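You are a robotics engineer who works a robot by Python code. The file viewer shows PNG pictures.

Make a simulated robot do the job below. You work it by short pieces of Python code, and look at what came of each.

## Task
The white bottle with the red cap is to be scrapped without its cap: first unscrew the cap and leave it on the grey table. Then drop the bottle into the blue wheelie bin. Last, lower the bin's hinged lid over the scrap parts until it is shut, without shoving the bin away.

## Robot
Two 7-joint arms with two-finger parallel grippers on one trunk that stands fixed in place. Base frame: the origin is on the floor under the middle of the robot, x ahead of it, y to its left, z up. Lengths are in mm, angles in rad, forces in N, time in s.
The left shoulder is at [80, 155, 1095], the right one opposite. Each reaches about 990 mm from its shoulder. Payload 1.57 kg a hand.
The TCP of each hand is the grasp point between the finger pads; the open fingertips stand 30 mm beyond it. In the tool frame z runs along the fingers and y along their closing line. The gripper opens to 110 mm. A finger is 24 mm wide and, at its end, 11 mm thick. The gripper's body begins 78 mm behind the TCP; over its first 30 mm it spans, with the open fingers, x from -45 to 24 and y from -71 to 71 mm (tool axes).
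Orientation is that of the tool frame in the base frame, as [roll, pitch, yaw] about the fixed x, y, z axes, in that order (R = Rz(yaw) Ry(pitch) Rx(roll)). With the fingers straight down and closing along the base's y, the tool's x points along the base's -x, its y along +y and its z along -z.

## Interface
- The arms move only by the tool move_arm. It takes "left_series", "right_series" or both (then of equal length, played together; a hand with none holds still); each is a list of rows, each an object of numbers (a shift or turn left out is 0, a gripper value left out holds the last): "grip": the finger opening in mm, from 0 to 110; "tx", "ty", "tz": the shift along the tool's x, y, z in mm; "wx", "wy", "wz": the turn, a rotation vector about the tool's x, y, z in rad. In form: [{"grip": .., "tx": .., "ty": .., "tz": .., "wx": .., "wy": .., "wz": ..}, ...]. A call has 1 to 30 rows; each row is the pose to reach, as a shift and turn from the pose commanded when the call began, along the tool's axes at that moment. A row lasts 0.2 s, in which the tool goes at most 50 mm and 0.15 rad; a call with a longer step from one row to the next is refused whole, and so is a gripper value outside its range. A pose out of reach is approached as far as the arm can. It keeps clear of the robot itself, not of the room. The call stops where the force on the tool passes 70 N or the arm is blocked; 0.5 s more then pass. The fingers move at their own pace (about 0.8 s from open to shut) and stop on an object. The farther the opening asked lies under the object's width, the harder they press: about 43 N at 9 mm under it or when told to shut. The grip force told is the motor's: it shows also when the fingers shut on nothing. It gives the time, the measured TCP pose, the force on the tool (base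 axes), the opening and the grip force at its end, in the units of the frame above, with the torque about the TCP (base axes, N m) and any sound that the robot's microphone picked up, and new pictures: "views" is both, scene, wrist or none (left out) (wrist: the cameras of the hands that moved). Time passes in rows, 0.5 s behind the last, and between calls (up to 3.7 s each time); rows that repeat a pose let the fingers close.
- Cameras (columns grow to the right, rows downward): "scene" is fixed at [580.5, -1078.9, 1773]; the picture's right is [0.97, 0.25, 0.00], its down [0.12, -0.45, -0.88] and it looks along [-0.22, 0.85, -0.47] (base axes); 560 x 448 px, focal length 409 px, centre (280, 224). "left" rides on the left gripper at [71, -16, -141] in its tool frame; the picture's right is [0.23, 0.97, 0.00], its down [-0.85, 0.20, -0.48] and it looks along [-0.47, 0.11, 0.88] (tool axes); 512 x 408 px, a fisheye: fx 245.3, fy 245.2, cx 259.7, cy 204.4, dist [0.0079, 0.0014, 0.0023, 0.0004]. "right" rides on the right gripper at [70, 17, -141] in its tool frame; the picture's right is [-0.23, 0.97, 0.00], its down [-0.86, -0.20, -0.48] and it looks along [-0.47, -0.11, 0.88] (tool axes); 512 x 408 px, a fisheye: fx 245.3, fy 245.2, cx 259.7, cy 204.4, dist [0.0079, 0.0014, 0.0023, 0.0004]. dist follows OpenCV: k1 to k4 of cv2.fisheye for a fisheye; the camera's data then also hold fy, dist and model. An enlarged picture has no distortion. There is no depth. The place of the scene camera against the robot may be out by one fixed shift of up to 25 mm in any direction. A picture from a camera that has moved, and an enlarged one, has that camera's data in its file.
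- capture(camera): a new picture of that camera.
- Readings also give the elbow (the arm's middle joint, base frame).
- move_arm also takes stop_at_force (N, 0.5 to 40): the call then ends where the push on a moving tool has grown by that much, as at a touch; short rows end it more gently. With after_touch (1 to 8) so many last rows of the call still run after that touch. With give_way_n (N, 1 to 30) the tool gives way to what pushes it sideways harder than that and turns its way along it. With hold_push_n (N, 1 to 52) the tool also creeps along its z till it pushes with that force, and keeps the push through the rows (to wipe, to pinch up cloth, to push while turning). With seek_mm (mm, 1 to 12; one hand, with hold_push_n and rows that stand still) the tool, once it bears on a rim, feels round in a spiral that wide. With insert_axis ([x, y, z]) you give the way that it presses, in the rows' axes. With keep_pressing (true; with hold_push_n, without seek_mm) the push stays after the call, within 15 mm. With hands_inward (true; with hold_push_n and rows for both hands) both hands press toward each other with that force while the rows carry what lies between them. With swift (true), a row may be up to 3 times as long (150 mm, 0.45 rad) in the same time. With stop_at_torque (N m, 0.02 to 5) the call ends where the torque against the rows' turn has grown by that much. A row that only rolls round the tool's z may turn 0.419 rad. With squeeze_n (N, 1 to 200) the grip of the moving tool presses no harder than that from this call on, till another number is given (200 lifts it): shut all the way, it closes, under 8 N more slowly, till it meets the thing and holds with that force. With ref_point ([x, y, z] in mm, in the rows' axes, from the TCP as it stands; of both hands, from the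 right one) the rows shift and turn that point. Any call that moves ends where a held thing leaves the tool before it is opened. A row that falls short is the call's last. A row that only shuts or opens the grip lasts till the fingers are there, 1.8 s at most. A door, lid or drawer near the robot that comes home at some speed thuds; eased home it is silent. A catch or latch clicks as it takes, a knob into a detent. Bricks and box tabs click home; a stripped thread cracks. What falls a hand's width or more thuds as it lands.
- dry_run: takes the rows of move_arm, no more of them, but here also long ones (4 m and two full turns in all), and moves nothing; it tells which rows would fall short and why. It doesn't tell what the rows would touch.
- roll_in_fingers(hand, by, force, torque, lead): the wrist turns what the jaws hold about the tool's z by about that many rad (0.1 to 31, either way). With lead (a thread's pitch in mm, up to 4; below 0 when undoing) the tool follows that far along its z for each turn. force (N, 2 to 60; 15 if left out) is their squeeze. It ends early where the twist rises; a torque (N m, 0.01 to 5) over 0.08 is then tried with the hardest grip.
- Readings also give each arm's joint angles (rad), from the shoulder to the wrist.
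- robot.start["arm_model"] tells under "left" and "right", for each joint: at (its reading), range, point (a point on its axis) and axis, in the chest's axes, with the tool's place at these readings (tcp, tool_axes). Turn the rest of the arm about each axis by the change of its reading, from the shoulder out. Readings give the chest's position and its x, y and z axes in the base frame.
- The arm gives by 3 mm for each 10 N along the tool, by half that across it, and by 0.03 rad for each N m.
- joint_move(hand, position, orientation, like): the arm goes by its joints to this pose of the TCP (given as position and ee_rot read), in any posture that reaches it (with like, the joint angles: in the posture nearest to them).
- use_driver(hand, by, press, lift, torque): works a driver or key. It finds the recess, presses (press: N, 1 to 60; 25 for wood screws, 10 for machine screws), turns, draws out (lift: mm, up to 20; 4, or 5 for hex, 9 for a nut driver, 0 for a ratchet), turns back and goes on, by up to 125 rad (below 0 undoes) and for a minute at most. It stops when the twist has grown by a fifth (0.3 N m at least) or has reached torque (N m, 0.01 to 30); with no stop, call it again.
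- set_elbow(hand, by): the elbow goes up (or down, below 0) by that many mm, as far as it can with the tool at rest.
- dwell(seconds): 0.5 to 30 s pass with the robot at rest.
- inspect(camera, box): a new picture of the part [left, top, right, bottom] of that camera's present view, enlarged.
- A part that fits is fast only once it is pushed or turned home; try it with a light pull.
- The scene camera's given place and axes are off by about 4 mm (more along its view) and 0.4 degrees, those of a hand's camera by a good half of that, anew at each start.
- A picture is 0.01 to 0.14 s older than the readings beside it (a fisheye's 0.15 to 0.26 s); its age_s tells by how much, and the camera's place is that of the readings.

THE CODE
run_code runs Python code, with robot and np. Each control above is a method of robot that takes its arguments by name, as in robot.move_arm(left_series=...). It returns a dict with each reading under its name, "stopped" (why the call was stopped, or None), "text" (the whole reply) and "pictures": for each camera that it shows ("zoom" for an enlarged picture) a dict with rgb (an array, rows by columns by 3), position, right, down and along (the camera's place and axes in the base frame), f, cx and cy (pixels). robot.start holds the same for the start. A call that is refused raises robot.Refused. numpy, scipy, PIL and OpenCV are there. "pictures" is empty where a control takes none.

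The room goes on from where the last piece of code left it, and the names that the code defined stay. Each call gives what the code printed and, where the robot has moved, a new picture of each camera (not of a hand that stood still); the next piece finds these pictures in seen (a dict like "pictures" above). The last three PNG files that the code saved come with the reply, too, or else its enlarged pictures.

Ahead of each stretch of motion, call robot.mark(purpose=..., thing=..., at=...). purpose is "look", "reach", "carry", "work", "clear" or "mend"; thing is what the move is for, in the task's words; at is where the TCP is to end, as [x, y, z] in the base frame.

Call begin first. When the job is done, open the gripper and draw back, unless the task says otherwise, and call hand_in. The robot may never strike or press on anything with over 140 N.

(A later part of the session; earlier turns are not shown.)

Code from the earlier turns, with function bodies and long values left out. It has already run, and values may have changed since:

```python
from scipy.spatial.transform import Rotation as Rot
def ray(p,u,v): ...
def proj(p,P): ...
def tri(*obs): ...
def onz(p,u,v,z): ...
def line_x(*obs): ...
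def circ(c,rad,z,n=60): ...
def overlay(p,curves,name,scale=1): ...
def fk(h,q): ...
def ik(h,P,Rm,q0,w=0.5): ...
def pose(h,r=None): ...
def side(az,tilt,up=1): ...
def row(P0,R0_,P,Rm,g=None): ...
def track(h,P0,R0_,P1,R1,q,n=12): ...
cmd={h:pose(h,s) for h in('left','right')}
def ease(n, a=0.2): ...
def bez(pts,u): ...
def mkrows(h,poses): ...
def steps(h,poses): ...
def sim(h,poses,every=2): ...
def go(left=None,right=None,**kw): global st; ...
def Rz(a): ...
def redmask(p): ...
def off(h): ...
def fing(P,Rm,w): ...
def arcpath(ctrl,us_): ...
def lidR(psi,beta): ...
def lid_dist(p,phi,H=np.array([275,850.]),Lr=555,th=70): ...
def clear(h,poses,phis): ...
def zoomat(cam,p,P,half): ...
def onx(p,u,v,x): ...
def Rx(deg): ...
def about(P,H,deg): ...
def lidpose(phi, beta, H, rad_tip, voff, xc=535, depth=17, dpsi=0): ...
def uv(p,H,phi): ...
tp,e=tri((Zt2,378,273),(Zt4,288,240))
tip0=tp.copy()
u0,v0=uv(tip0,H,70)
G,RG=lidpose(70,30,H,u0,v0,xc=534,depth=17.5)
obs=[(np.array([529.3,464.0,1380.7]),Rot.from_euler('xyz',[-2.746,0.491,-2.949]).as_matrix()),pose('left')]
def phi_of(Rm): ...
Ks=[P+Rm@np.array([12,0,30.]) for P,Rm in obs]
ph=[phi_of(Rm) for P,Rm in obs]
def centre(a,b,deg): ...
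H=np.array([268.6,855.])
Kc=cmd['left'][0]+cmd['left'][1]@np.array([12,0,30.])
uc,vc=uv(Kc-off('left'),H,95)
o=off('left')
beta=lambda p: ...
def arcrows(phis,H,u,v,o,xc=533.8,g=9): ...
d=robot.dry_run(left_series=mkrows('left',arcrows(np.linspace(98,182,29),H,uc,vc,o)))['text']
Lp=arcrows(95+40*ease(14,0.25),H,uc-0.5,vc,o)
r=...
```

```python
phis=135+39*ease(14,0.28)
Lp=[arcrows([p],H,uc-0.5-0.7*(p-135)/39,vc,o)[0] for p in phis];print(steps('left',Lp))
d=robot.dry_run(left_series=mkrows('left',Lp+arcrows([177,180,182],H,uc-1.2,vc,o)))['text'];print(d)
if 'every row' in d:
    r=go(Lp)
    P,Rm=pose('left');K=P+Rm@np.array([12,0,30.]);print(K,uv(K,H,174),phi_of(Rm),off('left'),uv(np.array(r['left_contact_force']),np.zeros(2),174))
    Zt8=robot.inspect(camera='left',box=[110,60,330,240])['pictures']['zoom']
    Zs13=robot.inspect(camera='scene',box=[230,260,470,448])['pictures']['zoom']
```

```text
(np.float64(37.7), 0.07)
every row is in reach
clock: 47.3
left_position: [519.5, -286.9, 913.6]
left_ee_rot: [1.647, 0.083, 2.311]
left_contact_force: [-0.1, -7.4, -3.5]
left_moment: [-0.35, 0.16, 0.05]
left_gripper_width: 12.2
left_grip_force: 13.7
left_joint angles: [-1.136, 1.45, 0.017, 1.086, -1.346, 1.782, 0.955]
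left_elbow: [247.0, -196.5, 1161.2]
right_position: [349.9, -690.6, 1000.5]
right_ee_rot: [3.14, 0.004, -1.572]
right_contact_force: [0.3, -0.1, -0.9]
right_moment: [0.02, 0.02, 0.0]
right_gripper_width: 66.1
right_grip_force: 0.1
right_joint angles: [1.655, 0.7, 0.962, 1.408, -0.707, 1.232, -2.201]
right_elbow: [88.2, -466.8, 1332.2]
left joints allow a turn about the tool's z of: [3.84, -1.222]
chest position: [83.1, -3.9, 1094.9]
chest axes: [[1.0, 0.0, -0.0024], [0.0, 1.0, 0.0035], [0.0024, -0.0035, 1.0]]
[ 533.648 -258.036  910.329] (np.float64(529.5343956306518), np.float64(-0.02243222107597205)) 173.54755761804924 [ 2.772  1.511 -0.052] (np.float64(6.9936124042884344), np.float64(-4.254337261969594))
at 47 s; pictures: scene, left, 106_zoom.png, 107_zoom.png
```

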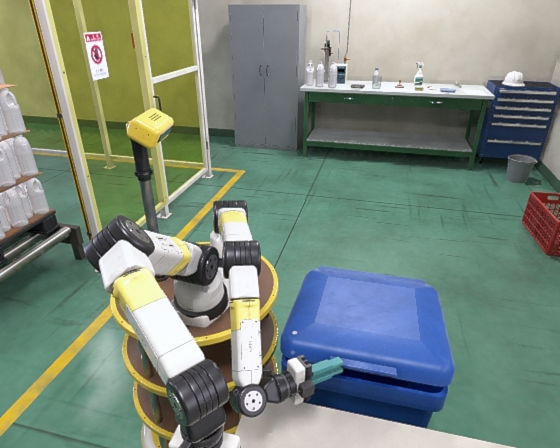

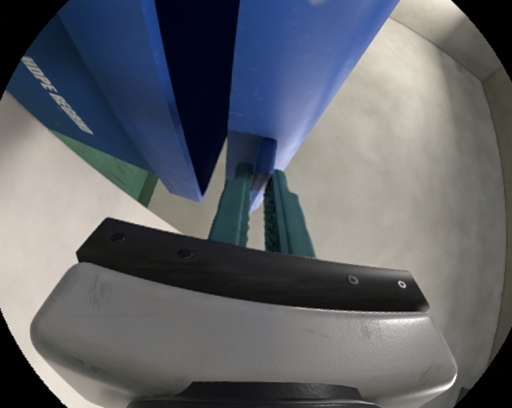

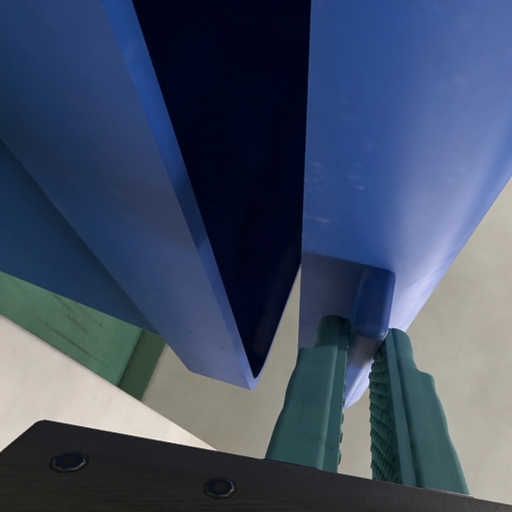

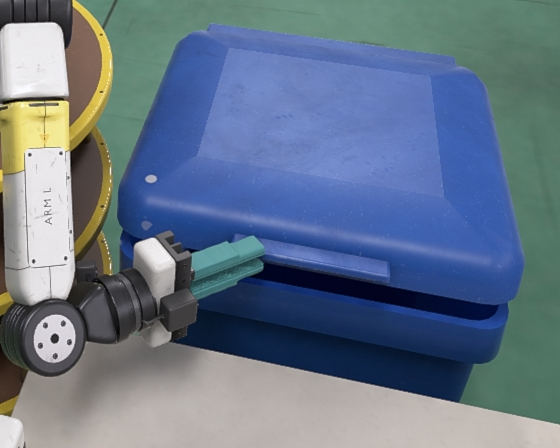

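```python
Lp=[arcrows([p],H,uc+du,vc,o)[0] for p,du in[(174.8,-0.4),(176,0.3),(177,0.6),(177.6,0.7)]]
r=go(Lp)
Lp=arcrows(np.arange(178.05,183.1,0.4),H,uc+0.8,vc,o)
r=go(Lp,stop_at_force=6)
P,Rm=pose('left');K=P+Rm@np.array([12,0,30.]);print(K,phi_of(Rm))
Zt9=robot.inspect(camera='left',box=[110,60,330,240])['pictures']['zoom']
Zs14=robot.inspect(camera='scene',box=[230,260,470,448])['pictures']['zoom']
```

```text
clock: 48.5
left_position: [520.2, -290.2, 877.6]
left_ee_rot: [1.603, 0.034, 2.306]
left_contact_force: [-1.1, -2.7, -4.9]
left_moment: [-0.39, 0.1, 0.02]
left_gripper_width: 12.2
left_grip_force: 13.7
left_joint angles: [-1.126, 1.564, 0.035, 0.979, -1.393, 1.824, 0.906]
left_elbow: [251.1, -203.7, 1115.8]
right_position: [349.8, -690.5, 1000.5]
right_ee_rot: [3.14, 0.002, -1.572]
right_contact_force: [0.0, 0.1, -0.6]
right_moment: [0.0, 0.02, -0.01]
right_gripper_width: 66.1
right_grip_force: 0.0
right_joint angles: [1.655, 0.7, 0.962, 1.408, -0.707, 1.232, -2.201]
right_elbow: [88.2, -466.8, 1332.2]
left joints allow a turn about the tool's z of: [3.84, -0.349]
chest position: [83.1, -3.6, 1094.9]
chest axes: [[1.0, 0.0001, -0.0024], [0.0, 1.0, 0.0032], [0.0024, -0.0032, 1.0]]
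clock: 51.1
left_position: [519.6, -290.5, 842.9]
left_ee_rot: [1.556, -0.015, 2.305]
left_contact_force: [-1.3, -2.3, -4.4]
left_moment: [-0.2, 0.05, -0.01]
left_gripper_width: 12.3
left_grip_force: 14.0
left_joint angles: [-1.117, 1.681, 0.047, 0.855, -1.442, 1.862, 0.843]
left_elbow: [249.4, -204.3, 1069.0]
right_position: [350.0, -690.5, 1000.4]
right_ee_rot: [3.14, 0.004, -1.572]
right_contact_force: [-0.3, 0.2, 0.2]
right_moment: [-0.03, -0.01, 0.02]
right_gripper_width: 66.1
right_grip_force: 0.0
right_joint angles: [1.653, 0.7, 0.962, 1.407, -0.707, 1.232, -2.201]
right_elbow: [88.2, -466.8, 1332.2]
left joints allow a turn about the tool's z of: [3.84, 0.0]
chest position: [83.0, -3.6, 1094.9]
chest axes: [[1.0, 0.0, -0.0023], [0.0, 1.0, 0.0032], [0.0023, -0.0032, 1.0]]
stopped in row 11 (left hand): the force on the tool changed by as much as was asked; the commanded pose now lies on the row's line, as far along as the tool got
[ 533.834 -261.5    843.524] 181.20599112373048
at 51 s; pictures: scene, left, 111_zoom.png, 112_zoom.png
```

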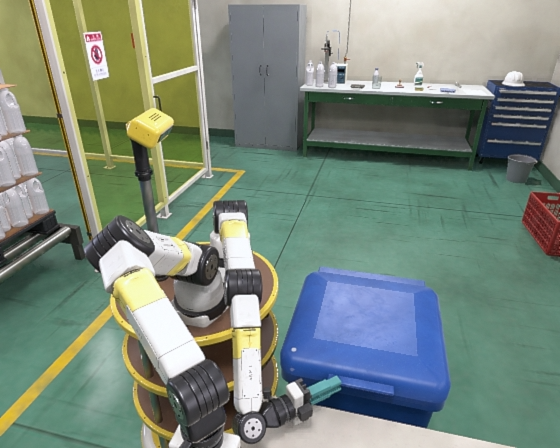

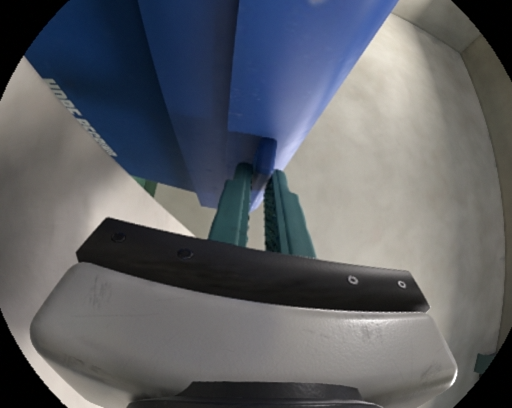

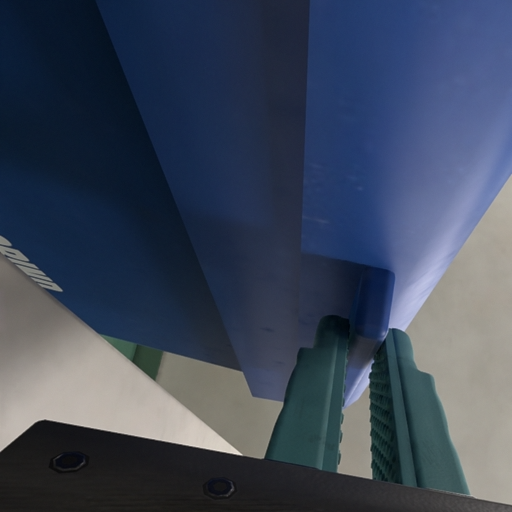

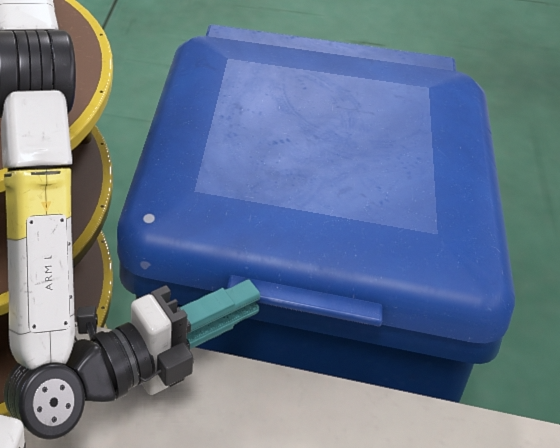

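```python
P0,Ra=cmd['left'];T=np.array([470,-325,1010.])
robot.mark(purpose='clear',thing="bin's hinged lid",at=T.tolist())
r=go([(P0,Ra,40)])
Zt10=robot.inspect(camera='left',box=[110,60,330,240])['pictures']['zoom']
b=-Ra[:,2];P1=P0+b*36
Lp=[(P0+b*8,Ra,40),(P0+b*21,Ra,40),(P1+[0,0,1],Ra,40)]
sp=np.array([20,26,32,36,36,28,16,6.]);sp=np.cumsum(sp)/sp.sum()
Lp+=[(p,Ra,40) for p in arcpath([P1+[0,0,1],P1+b*30+[0,0,12],T],sp)]
print(steps('left',Lp));clear('left',Lp,[181]*len(Lp))
print(robot.dry_run(left_series=mkrows('left',Lp))['text'])
```

```text
clock: 52.0
left_position: [521.4, -289.5, 845.0]
left_ee_rot: [1.551, -0.023, 2.307]
left_contact_force: [0.7, 0.3, -0.5]
left_mean force: [-0.72, -0.91, -1.28]
left_moment: [0.04, 0.02, 0.0]
left_gripper_width: 40.3
left_grip_force: 0.1
left_joint angles: [-1.117, 1.682, 0.044, 0.853, -1.443, 1.862, 0.834]
left_elbow: [246.2, -197.9, 1069.7]
right_position: [350.0, -690.4, 1000.6]
right_ee_rot: [3.14, 0.002, -1.572]
right_contact_force: [0.3, -0.4, 0.4]
right_mean force: [0.1, 0.05, 0.13]
right_moment: [0.02, -0.02, -0.04]
right_gripper_width: 66.1
right_grip_force: 0.2
right_joint angles: [1.653, 0.7, 0.962, 1.407, -0.707, 1.232, -2.201]
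right_elbow: [88.2, -466.8, 1332.2]
left joints allow a turn about the tool's z of: [3.84, 0.0]
chest position: [82.0, -4.5, 1093.0]
chest axes: [[1.0, 0.0001, -0.0023], [-0.0001, 1.0, 0.003], [0.0023, -0.003, 1.0]]
(np.float64(31.2), 0)
0 [ 514. -296.  843.] [-1.13  1.71  0.05  0.8  -1.44  1.87  0.81] 0.0 elb [ 242. -202. 1059.] clr 33 32 0
1 [ 504. -305.  843.] [-1.15  1.73  0.05  0.76 -1.44  1.89  0.79] 0.0 elb [ 235. -205. 1052.] clr 41 40 0
2 [ 493. -315.  843.] [-1.17  1.75  0.06  0.71 -1.43  1.91  0.77] 0.0 elb [ 226. -207. 1045.] clr 51 51 6
3 [ 484. -322.  856.] [-1.19  1.73  0.06  0.72 -1.43  1.92  0.76] 0.0 elb [ 221. -210. 1052.] clr 63 60 13
4 [ 478. -326.  877.] [-1.2   1.68  0.07  0.77 -1.42  1.94  0.76] 0.0 elb [ 219. -213. 1073.] clr 76 65 16
5 [ 474. -328.  904.] [-1.2   1.61  0.07  0.84 -1.42  1.94  0.76] 0.0 elb [ 219. -214. 1101.] clr 93 68 18
6 [ 472. -328.  936.] [-1.2   1.53  0.08  0.91 -1.41  1.95  0.76] 0.0 elb [ 218. -212. 1130.] clr 114 70 17
7 [ 471. -327.  967.] [-1.21  1.46  0.08  0.97 -1.41  1.96  0.75] 0.0 elb [ 218. -208. 1158.] clr 133 79 31
8 [ 470. -326.  991.] [-1.21  1.41  0.08  1.01 -1.41  1.97  0.73] 0.0 elb [ 217. -205. 1178.] clr 146 78 53
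9 [ 470. -325. 1005.] [-1.21  1.38  0.08  1.02 -1.42  1.97  0.72] 0.0 elb [ 217. -202. 1189.] clr 154 77 66
10 [ 470. -325. 1010.] [-1.21  1.37  0.08  1.03 -1.42  1.97  0.72] 0.0 elb [ 216. -201. 1193.] clr 157 78 71
left hand would fall short: row 4, 5, 6, 7, 8, 9, 10, 11 (row 4: the arm would meet the other arm; short by 9.0 mm and 0.0 rad; another posture of the arm reaches the last pose)
at 52 s; pictures: scene, left, 115_zoom.png
```

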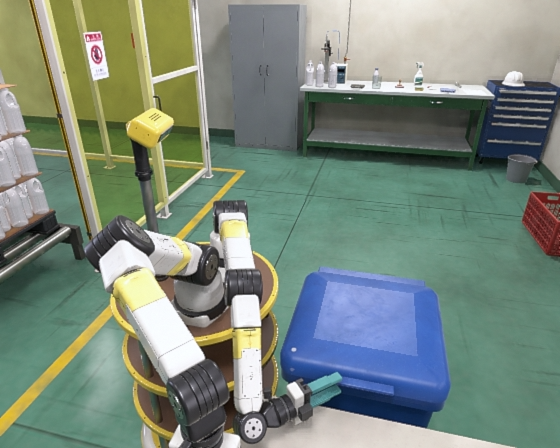

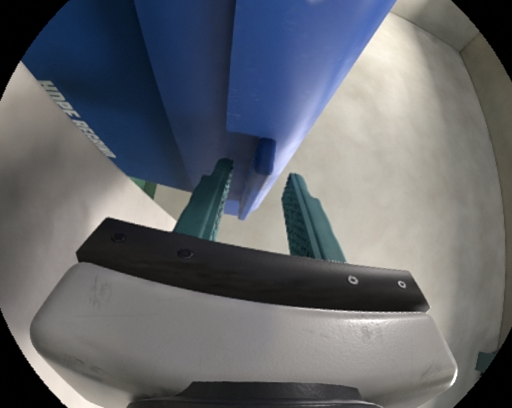

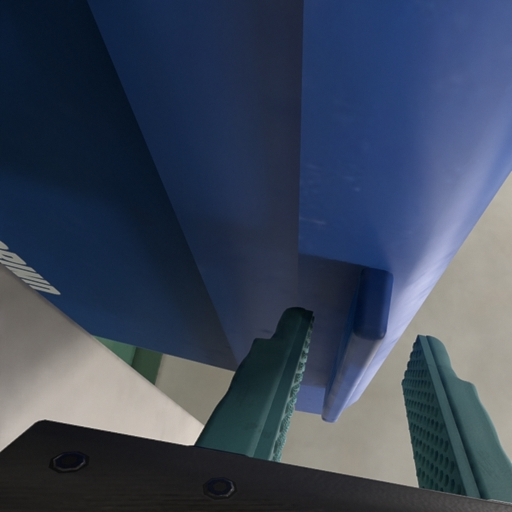

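```python
P0,Ra=cmd['left'];W0=P0-243*Ra[:,2]
Lp=[]
for a,dx,dy,dz in[(2.5,0,-1,0),(7,0,-3,0),(11.5,0,-5,2),(14,0,-6,16),(15,1,-6,42),(15,2,-5,76),(15,3,-2,114),(15,4,3,150),(15,5,8,178),(15,6,11,195),(15,6,12,200)]:
    Rm=Rz(-np.radians(a))@Ra;Lp.append((W0+[dx,dy,dz]+243*Rm[:,2],Rm,40))
print(steps('left',Lp));clear('left',Lp,[181]*len(Lp))
d=robot.dry_run(left_series=mkrows('left',Lp))['text'];print(d)
if 'every row' in d:
    robot.mark(purpose='clear',thing="bin's hinged lid",at=Lp[-1][0].tolist())
    r=go(Lp)
    Zs15=robot.inspect(camera='scene',box=[270,330,460,440])['pictures']['zoom']
    Zs16=robot.inspect(camera='scene',box=[230,240,480,448])['pictures']['zoom']
    Zr9=robot.inspect(camera='right',box=[40,70,270,230])['pictures']['zoom']
```

```text
(np.float64(38.1), 0.079)
0 [ 527. -300.  843.] [-1.12  1.7   0.04  0.82 -1.47  1.83  0.81] 0.0 elb [ 245. -201. 1062.] clr 29 29 0
1 [ 538. -317.  843.] [-1.13  1.71  0.02  0.8  -1.52  1.77  0.79] 0.0 elb [ 243. -202. 1059.] clr 31 33 10
2 [ 548. -335.  845.] [-1.14  1.71  0.01  0.79 -1.56  1.71  0.77] 0.0 elb [ 240. -203. 1059.] clr 32 38 29
3 [ 554. -345.  859.] [-1.14  1.67  0.    0.83 -1.58  1.68  0.77] 0.0 elb [ 240. -204. 1073.] clr 40 40 40
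4 [ 557. -349.  885.] [-1.14  1.61 -0.    0.9  -1.59  1.66  0.77] 0.0 elb [ 241. -204. 1099.] clr 57 40 44
5 [ 558. -348.  919.] [-1.15  1.52 -0.    0.97 -1.59  1.66  0.76] 0.0 elb [ 242. -202. 1132.] clr 77 39 42
6 [ 559. -345.  957.] [-1.15  1.43 -0.    1.05 -1.59  1.66  0.75] 0.0 elb [ 242. -197. 1167.] clr 94 47 42
7 [ 560. -340.  993.] [-1.15  1.35 -0.    1.12 -1.59  1.66  0.74] 0.0 elb [ 241. -189. 1198.] clr 115 71 62
8 [ 561. -335. 1021.] [-1.15  1.29 -0.    1.17 -1.59  1.66  0.72] 0.0 elb [ 240. -181. 1222.] clr 134 71 85
9 [ 562. -332. 1038.] [-1.14  1.25 -0.    1.19 -1.6   1.66  0.71] 0.0 elb [ 239. -176. 1236.] clr 143 76 101
10 [ 562. -331. 1043.] [-1.14  1.24 -0.    1.2  -1.6   1.66  0.71] 0.0 elb [ 239. -175. 1240.] clr 146 78 105
every row is in reach
clock: 54.4
left_position: [564.0, -331.3, 1044.6]
left_ee_rot: [1.555, -0.026, 2.044]
left_contact_force: [0.1, -0.2, -0.7]
left_moment: [0.03, -0.02, -0.05]
left_gripper_width: 40.3
left_grip_force: 0.1
left_joint angles: [-1.127, 1.229, 0.024, 1.213, -1.618, 1.677, 0.703]
left_elbow: [241.8, -172.7, 1243.8]
right_position: [350.0, -690.5, 1000.5]
right_ee_rot: [3.14, 0.004, -1.572]
right_contact_force: [0.0, -0.6, 0.3]
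right_moment: [-0.01, 0.05, -0.01]
right_gripper_width: 66.1
right_grip_force: 0.0
right_joint angles: [1.653, 0.702, 0.962, 1.405, -0.707, 1.232, -2.201]
right_elbow: [88.5, -468.6, 1332.2]
left joints allow a turn about the tool's z of: [3.665, -2.269]
chest position: [82.0, -4.5, 1093.0]
chest axes: [[1.0, 0.0, -0.0023], [0.0, 1.0, 0.0029], [0.0023, -0.0029, 1.0]]
at 54 s; pictures: scene, left, 120_zoom.png, 121_zoom.png, 122_zoom.png
```

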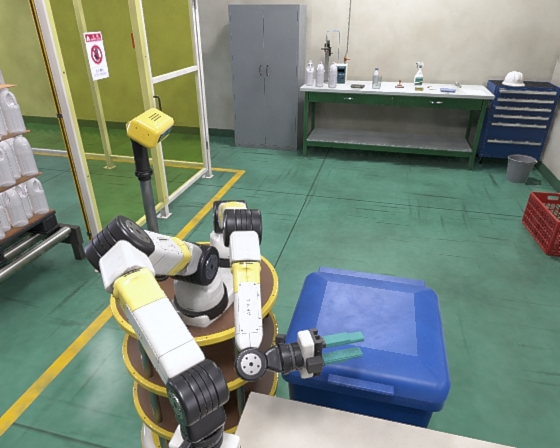

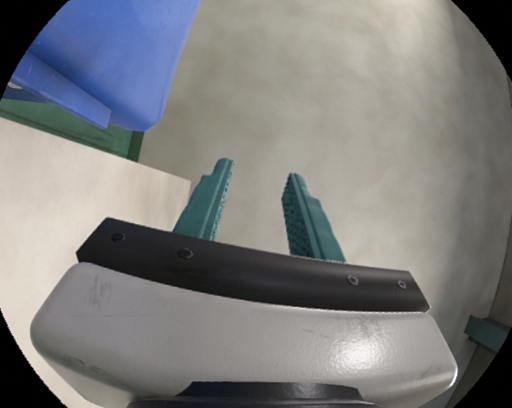

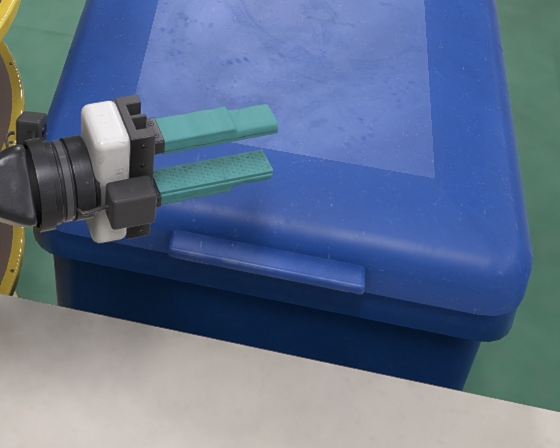

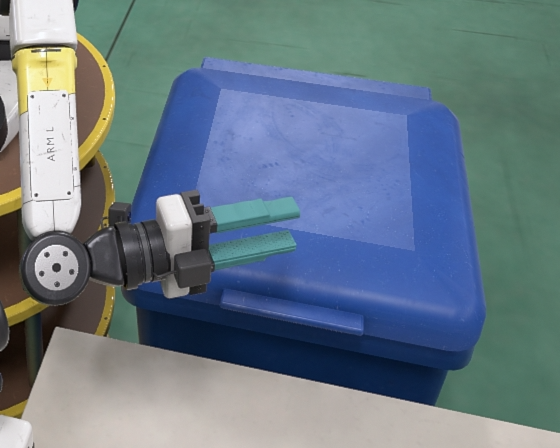

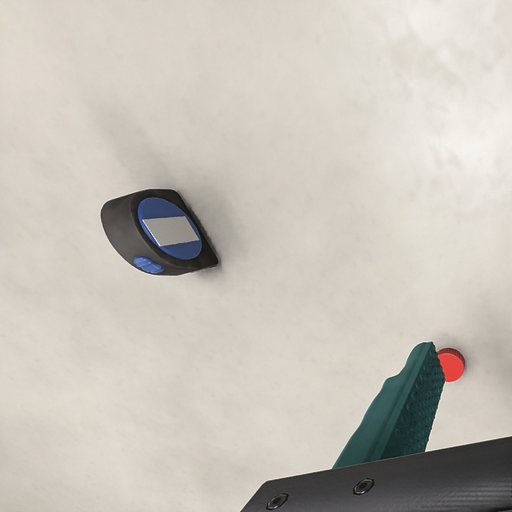

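Request:
hand_in()

```text
Handed in.
```

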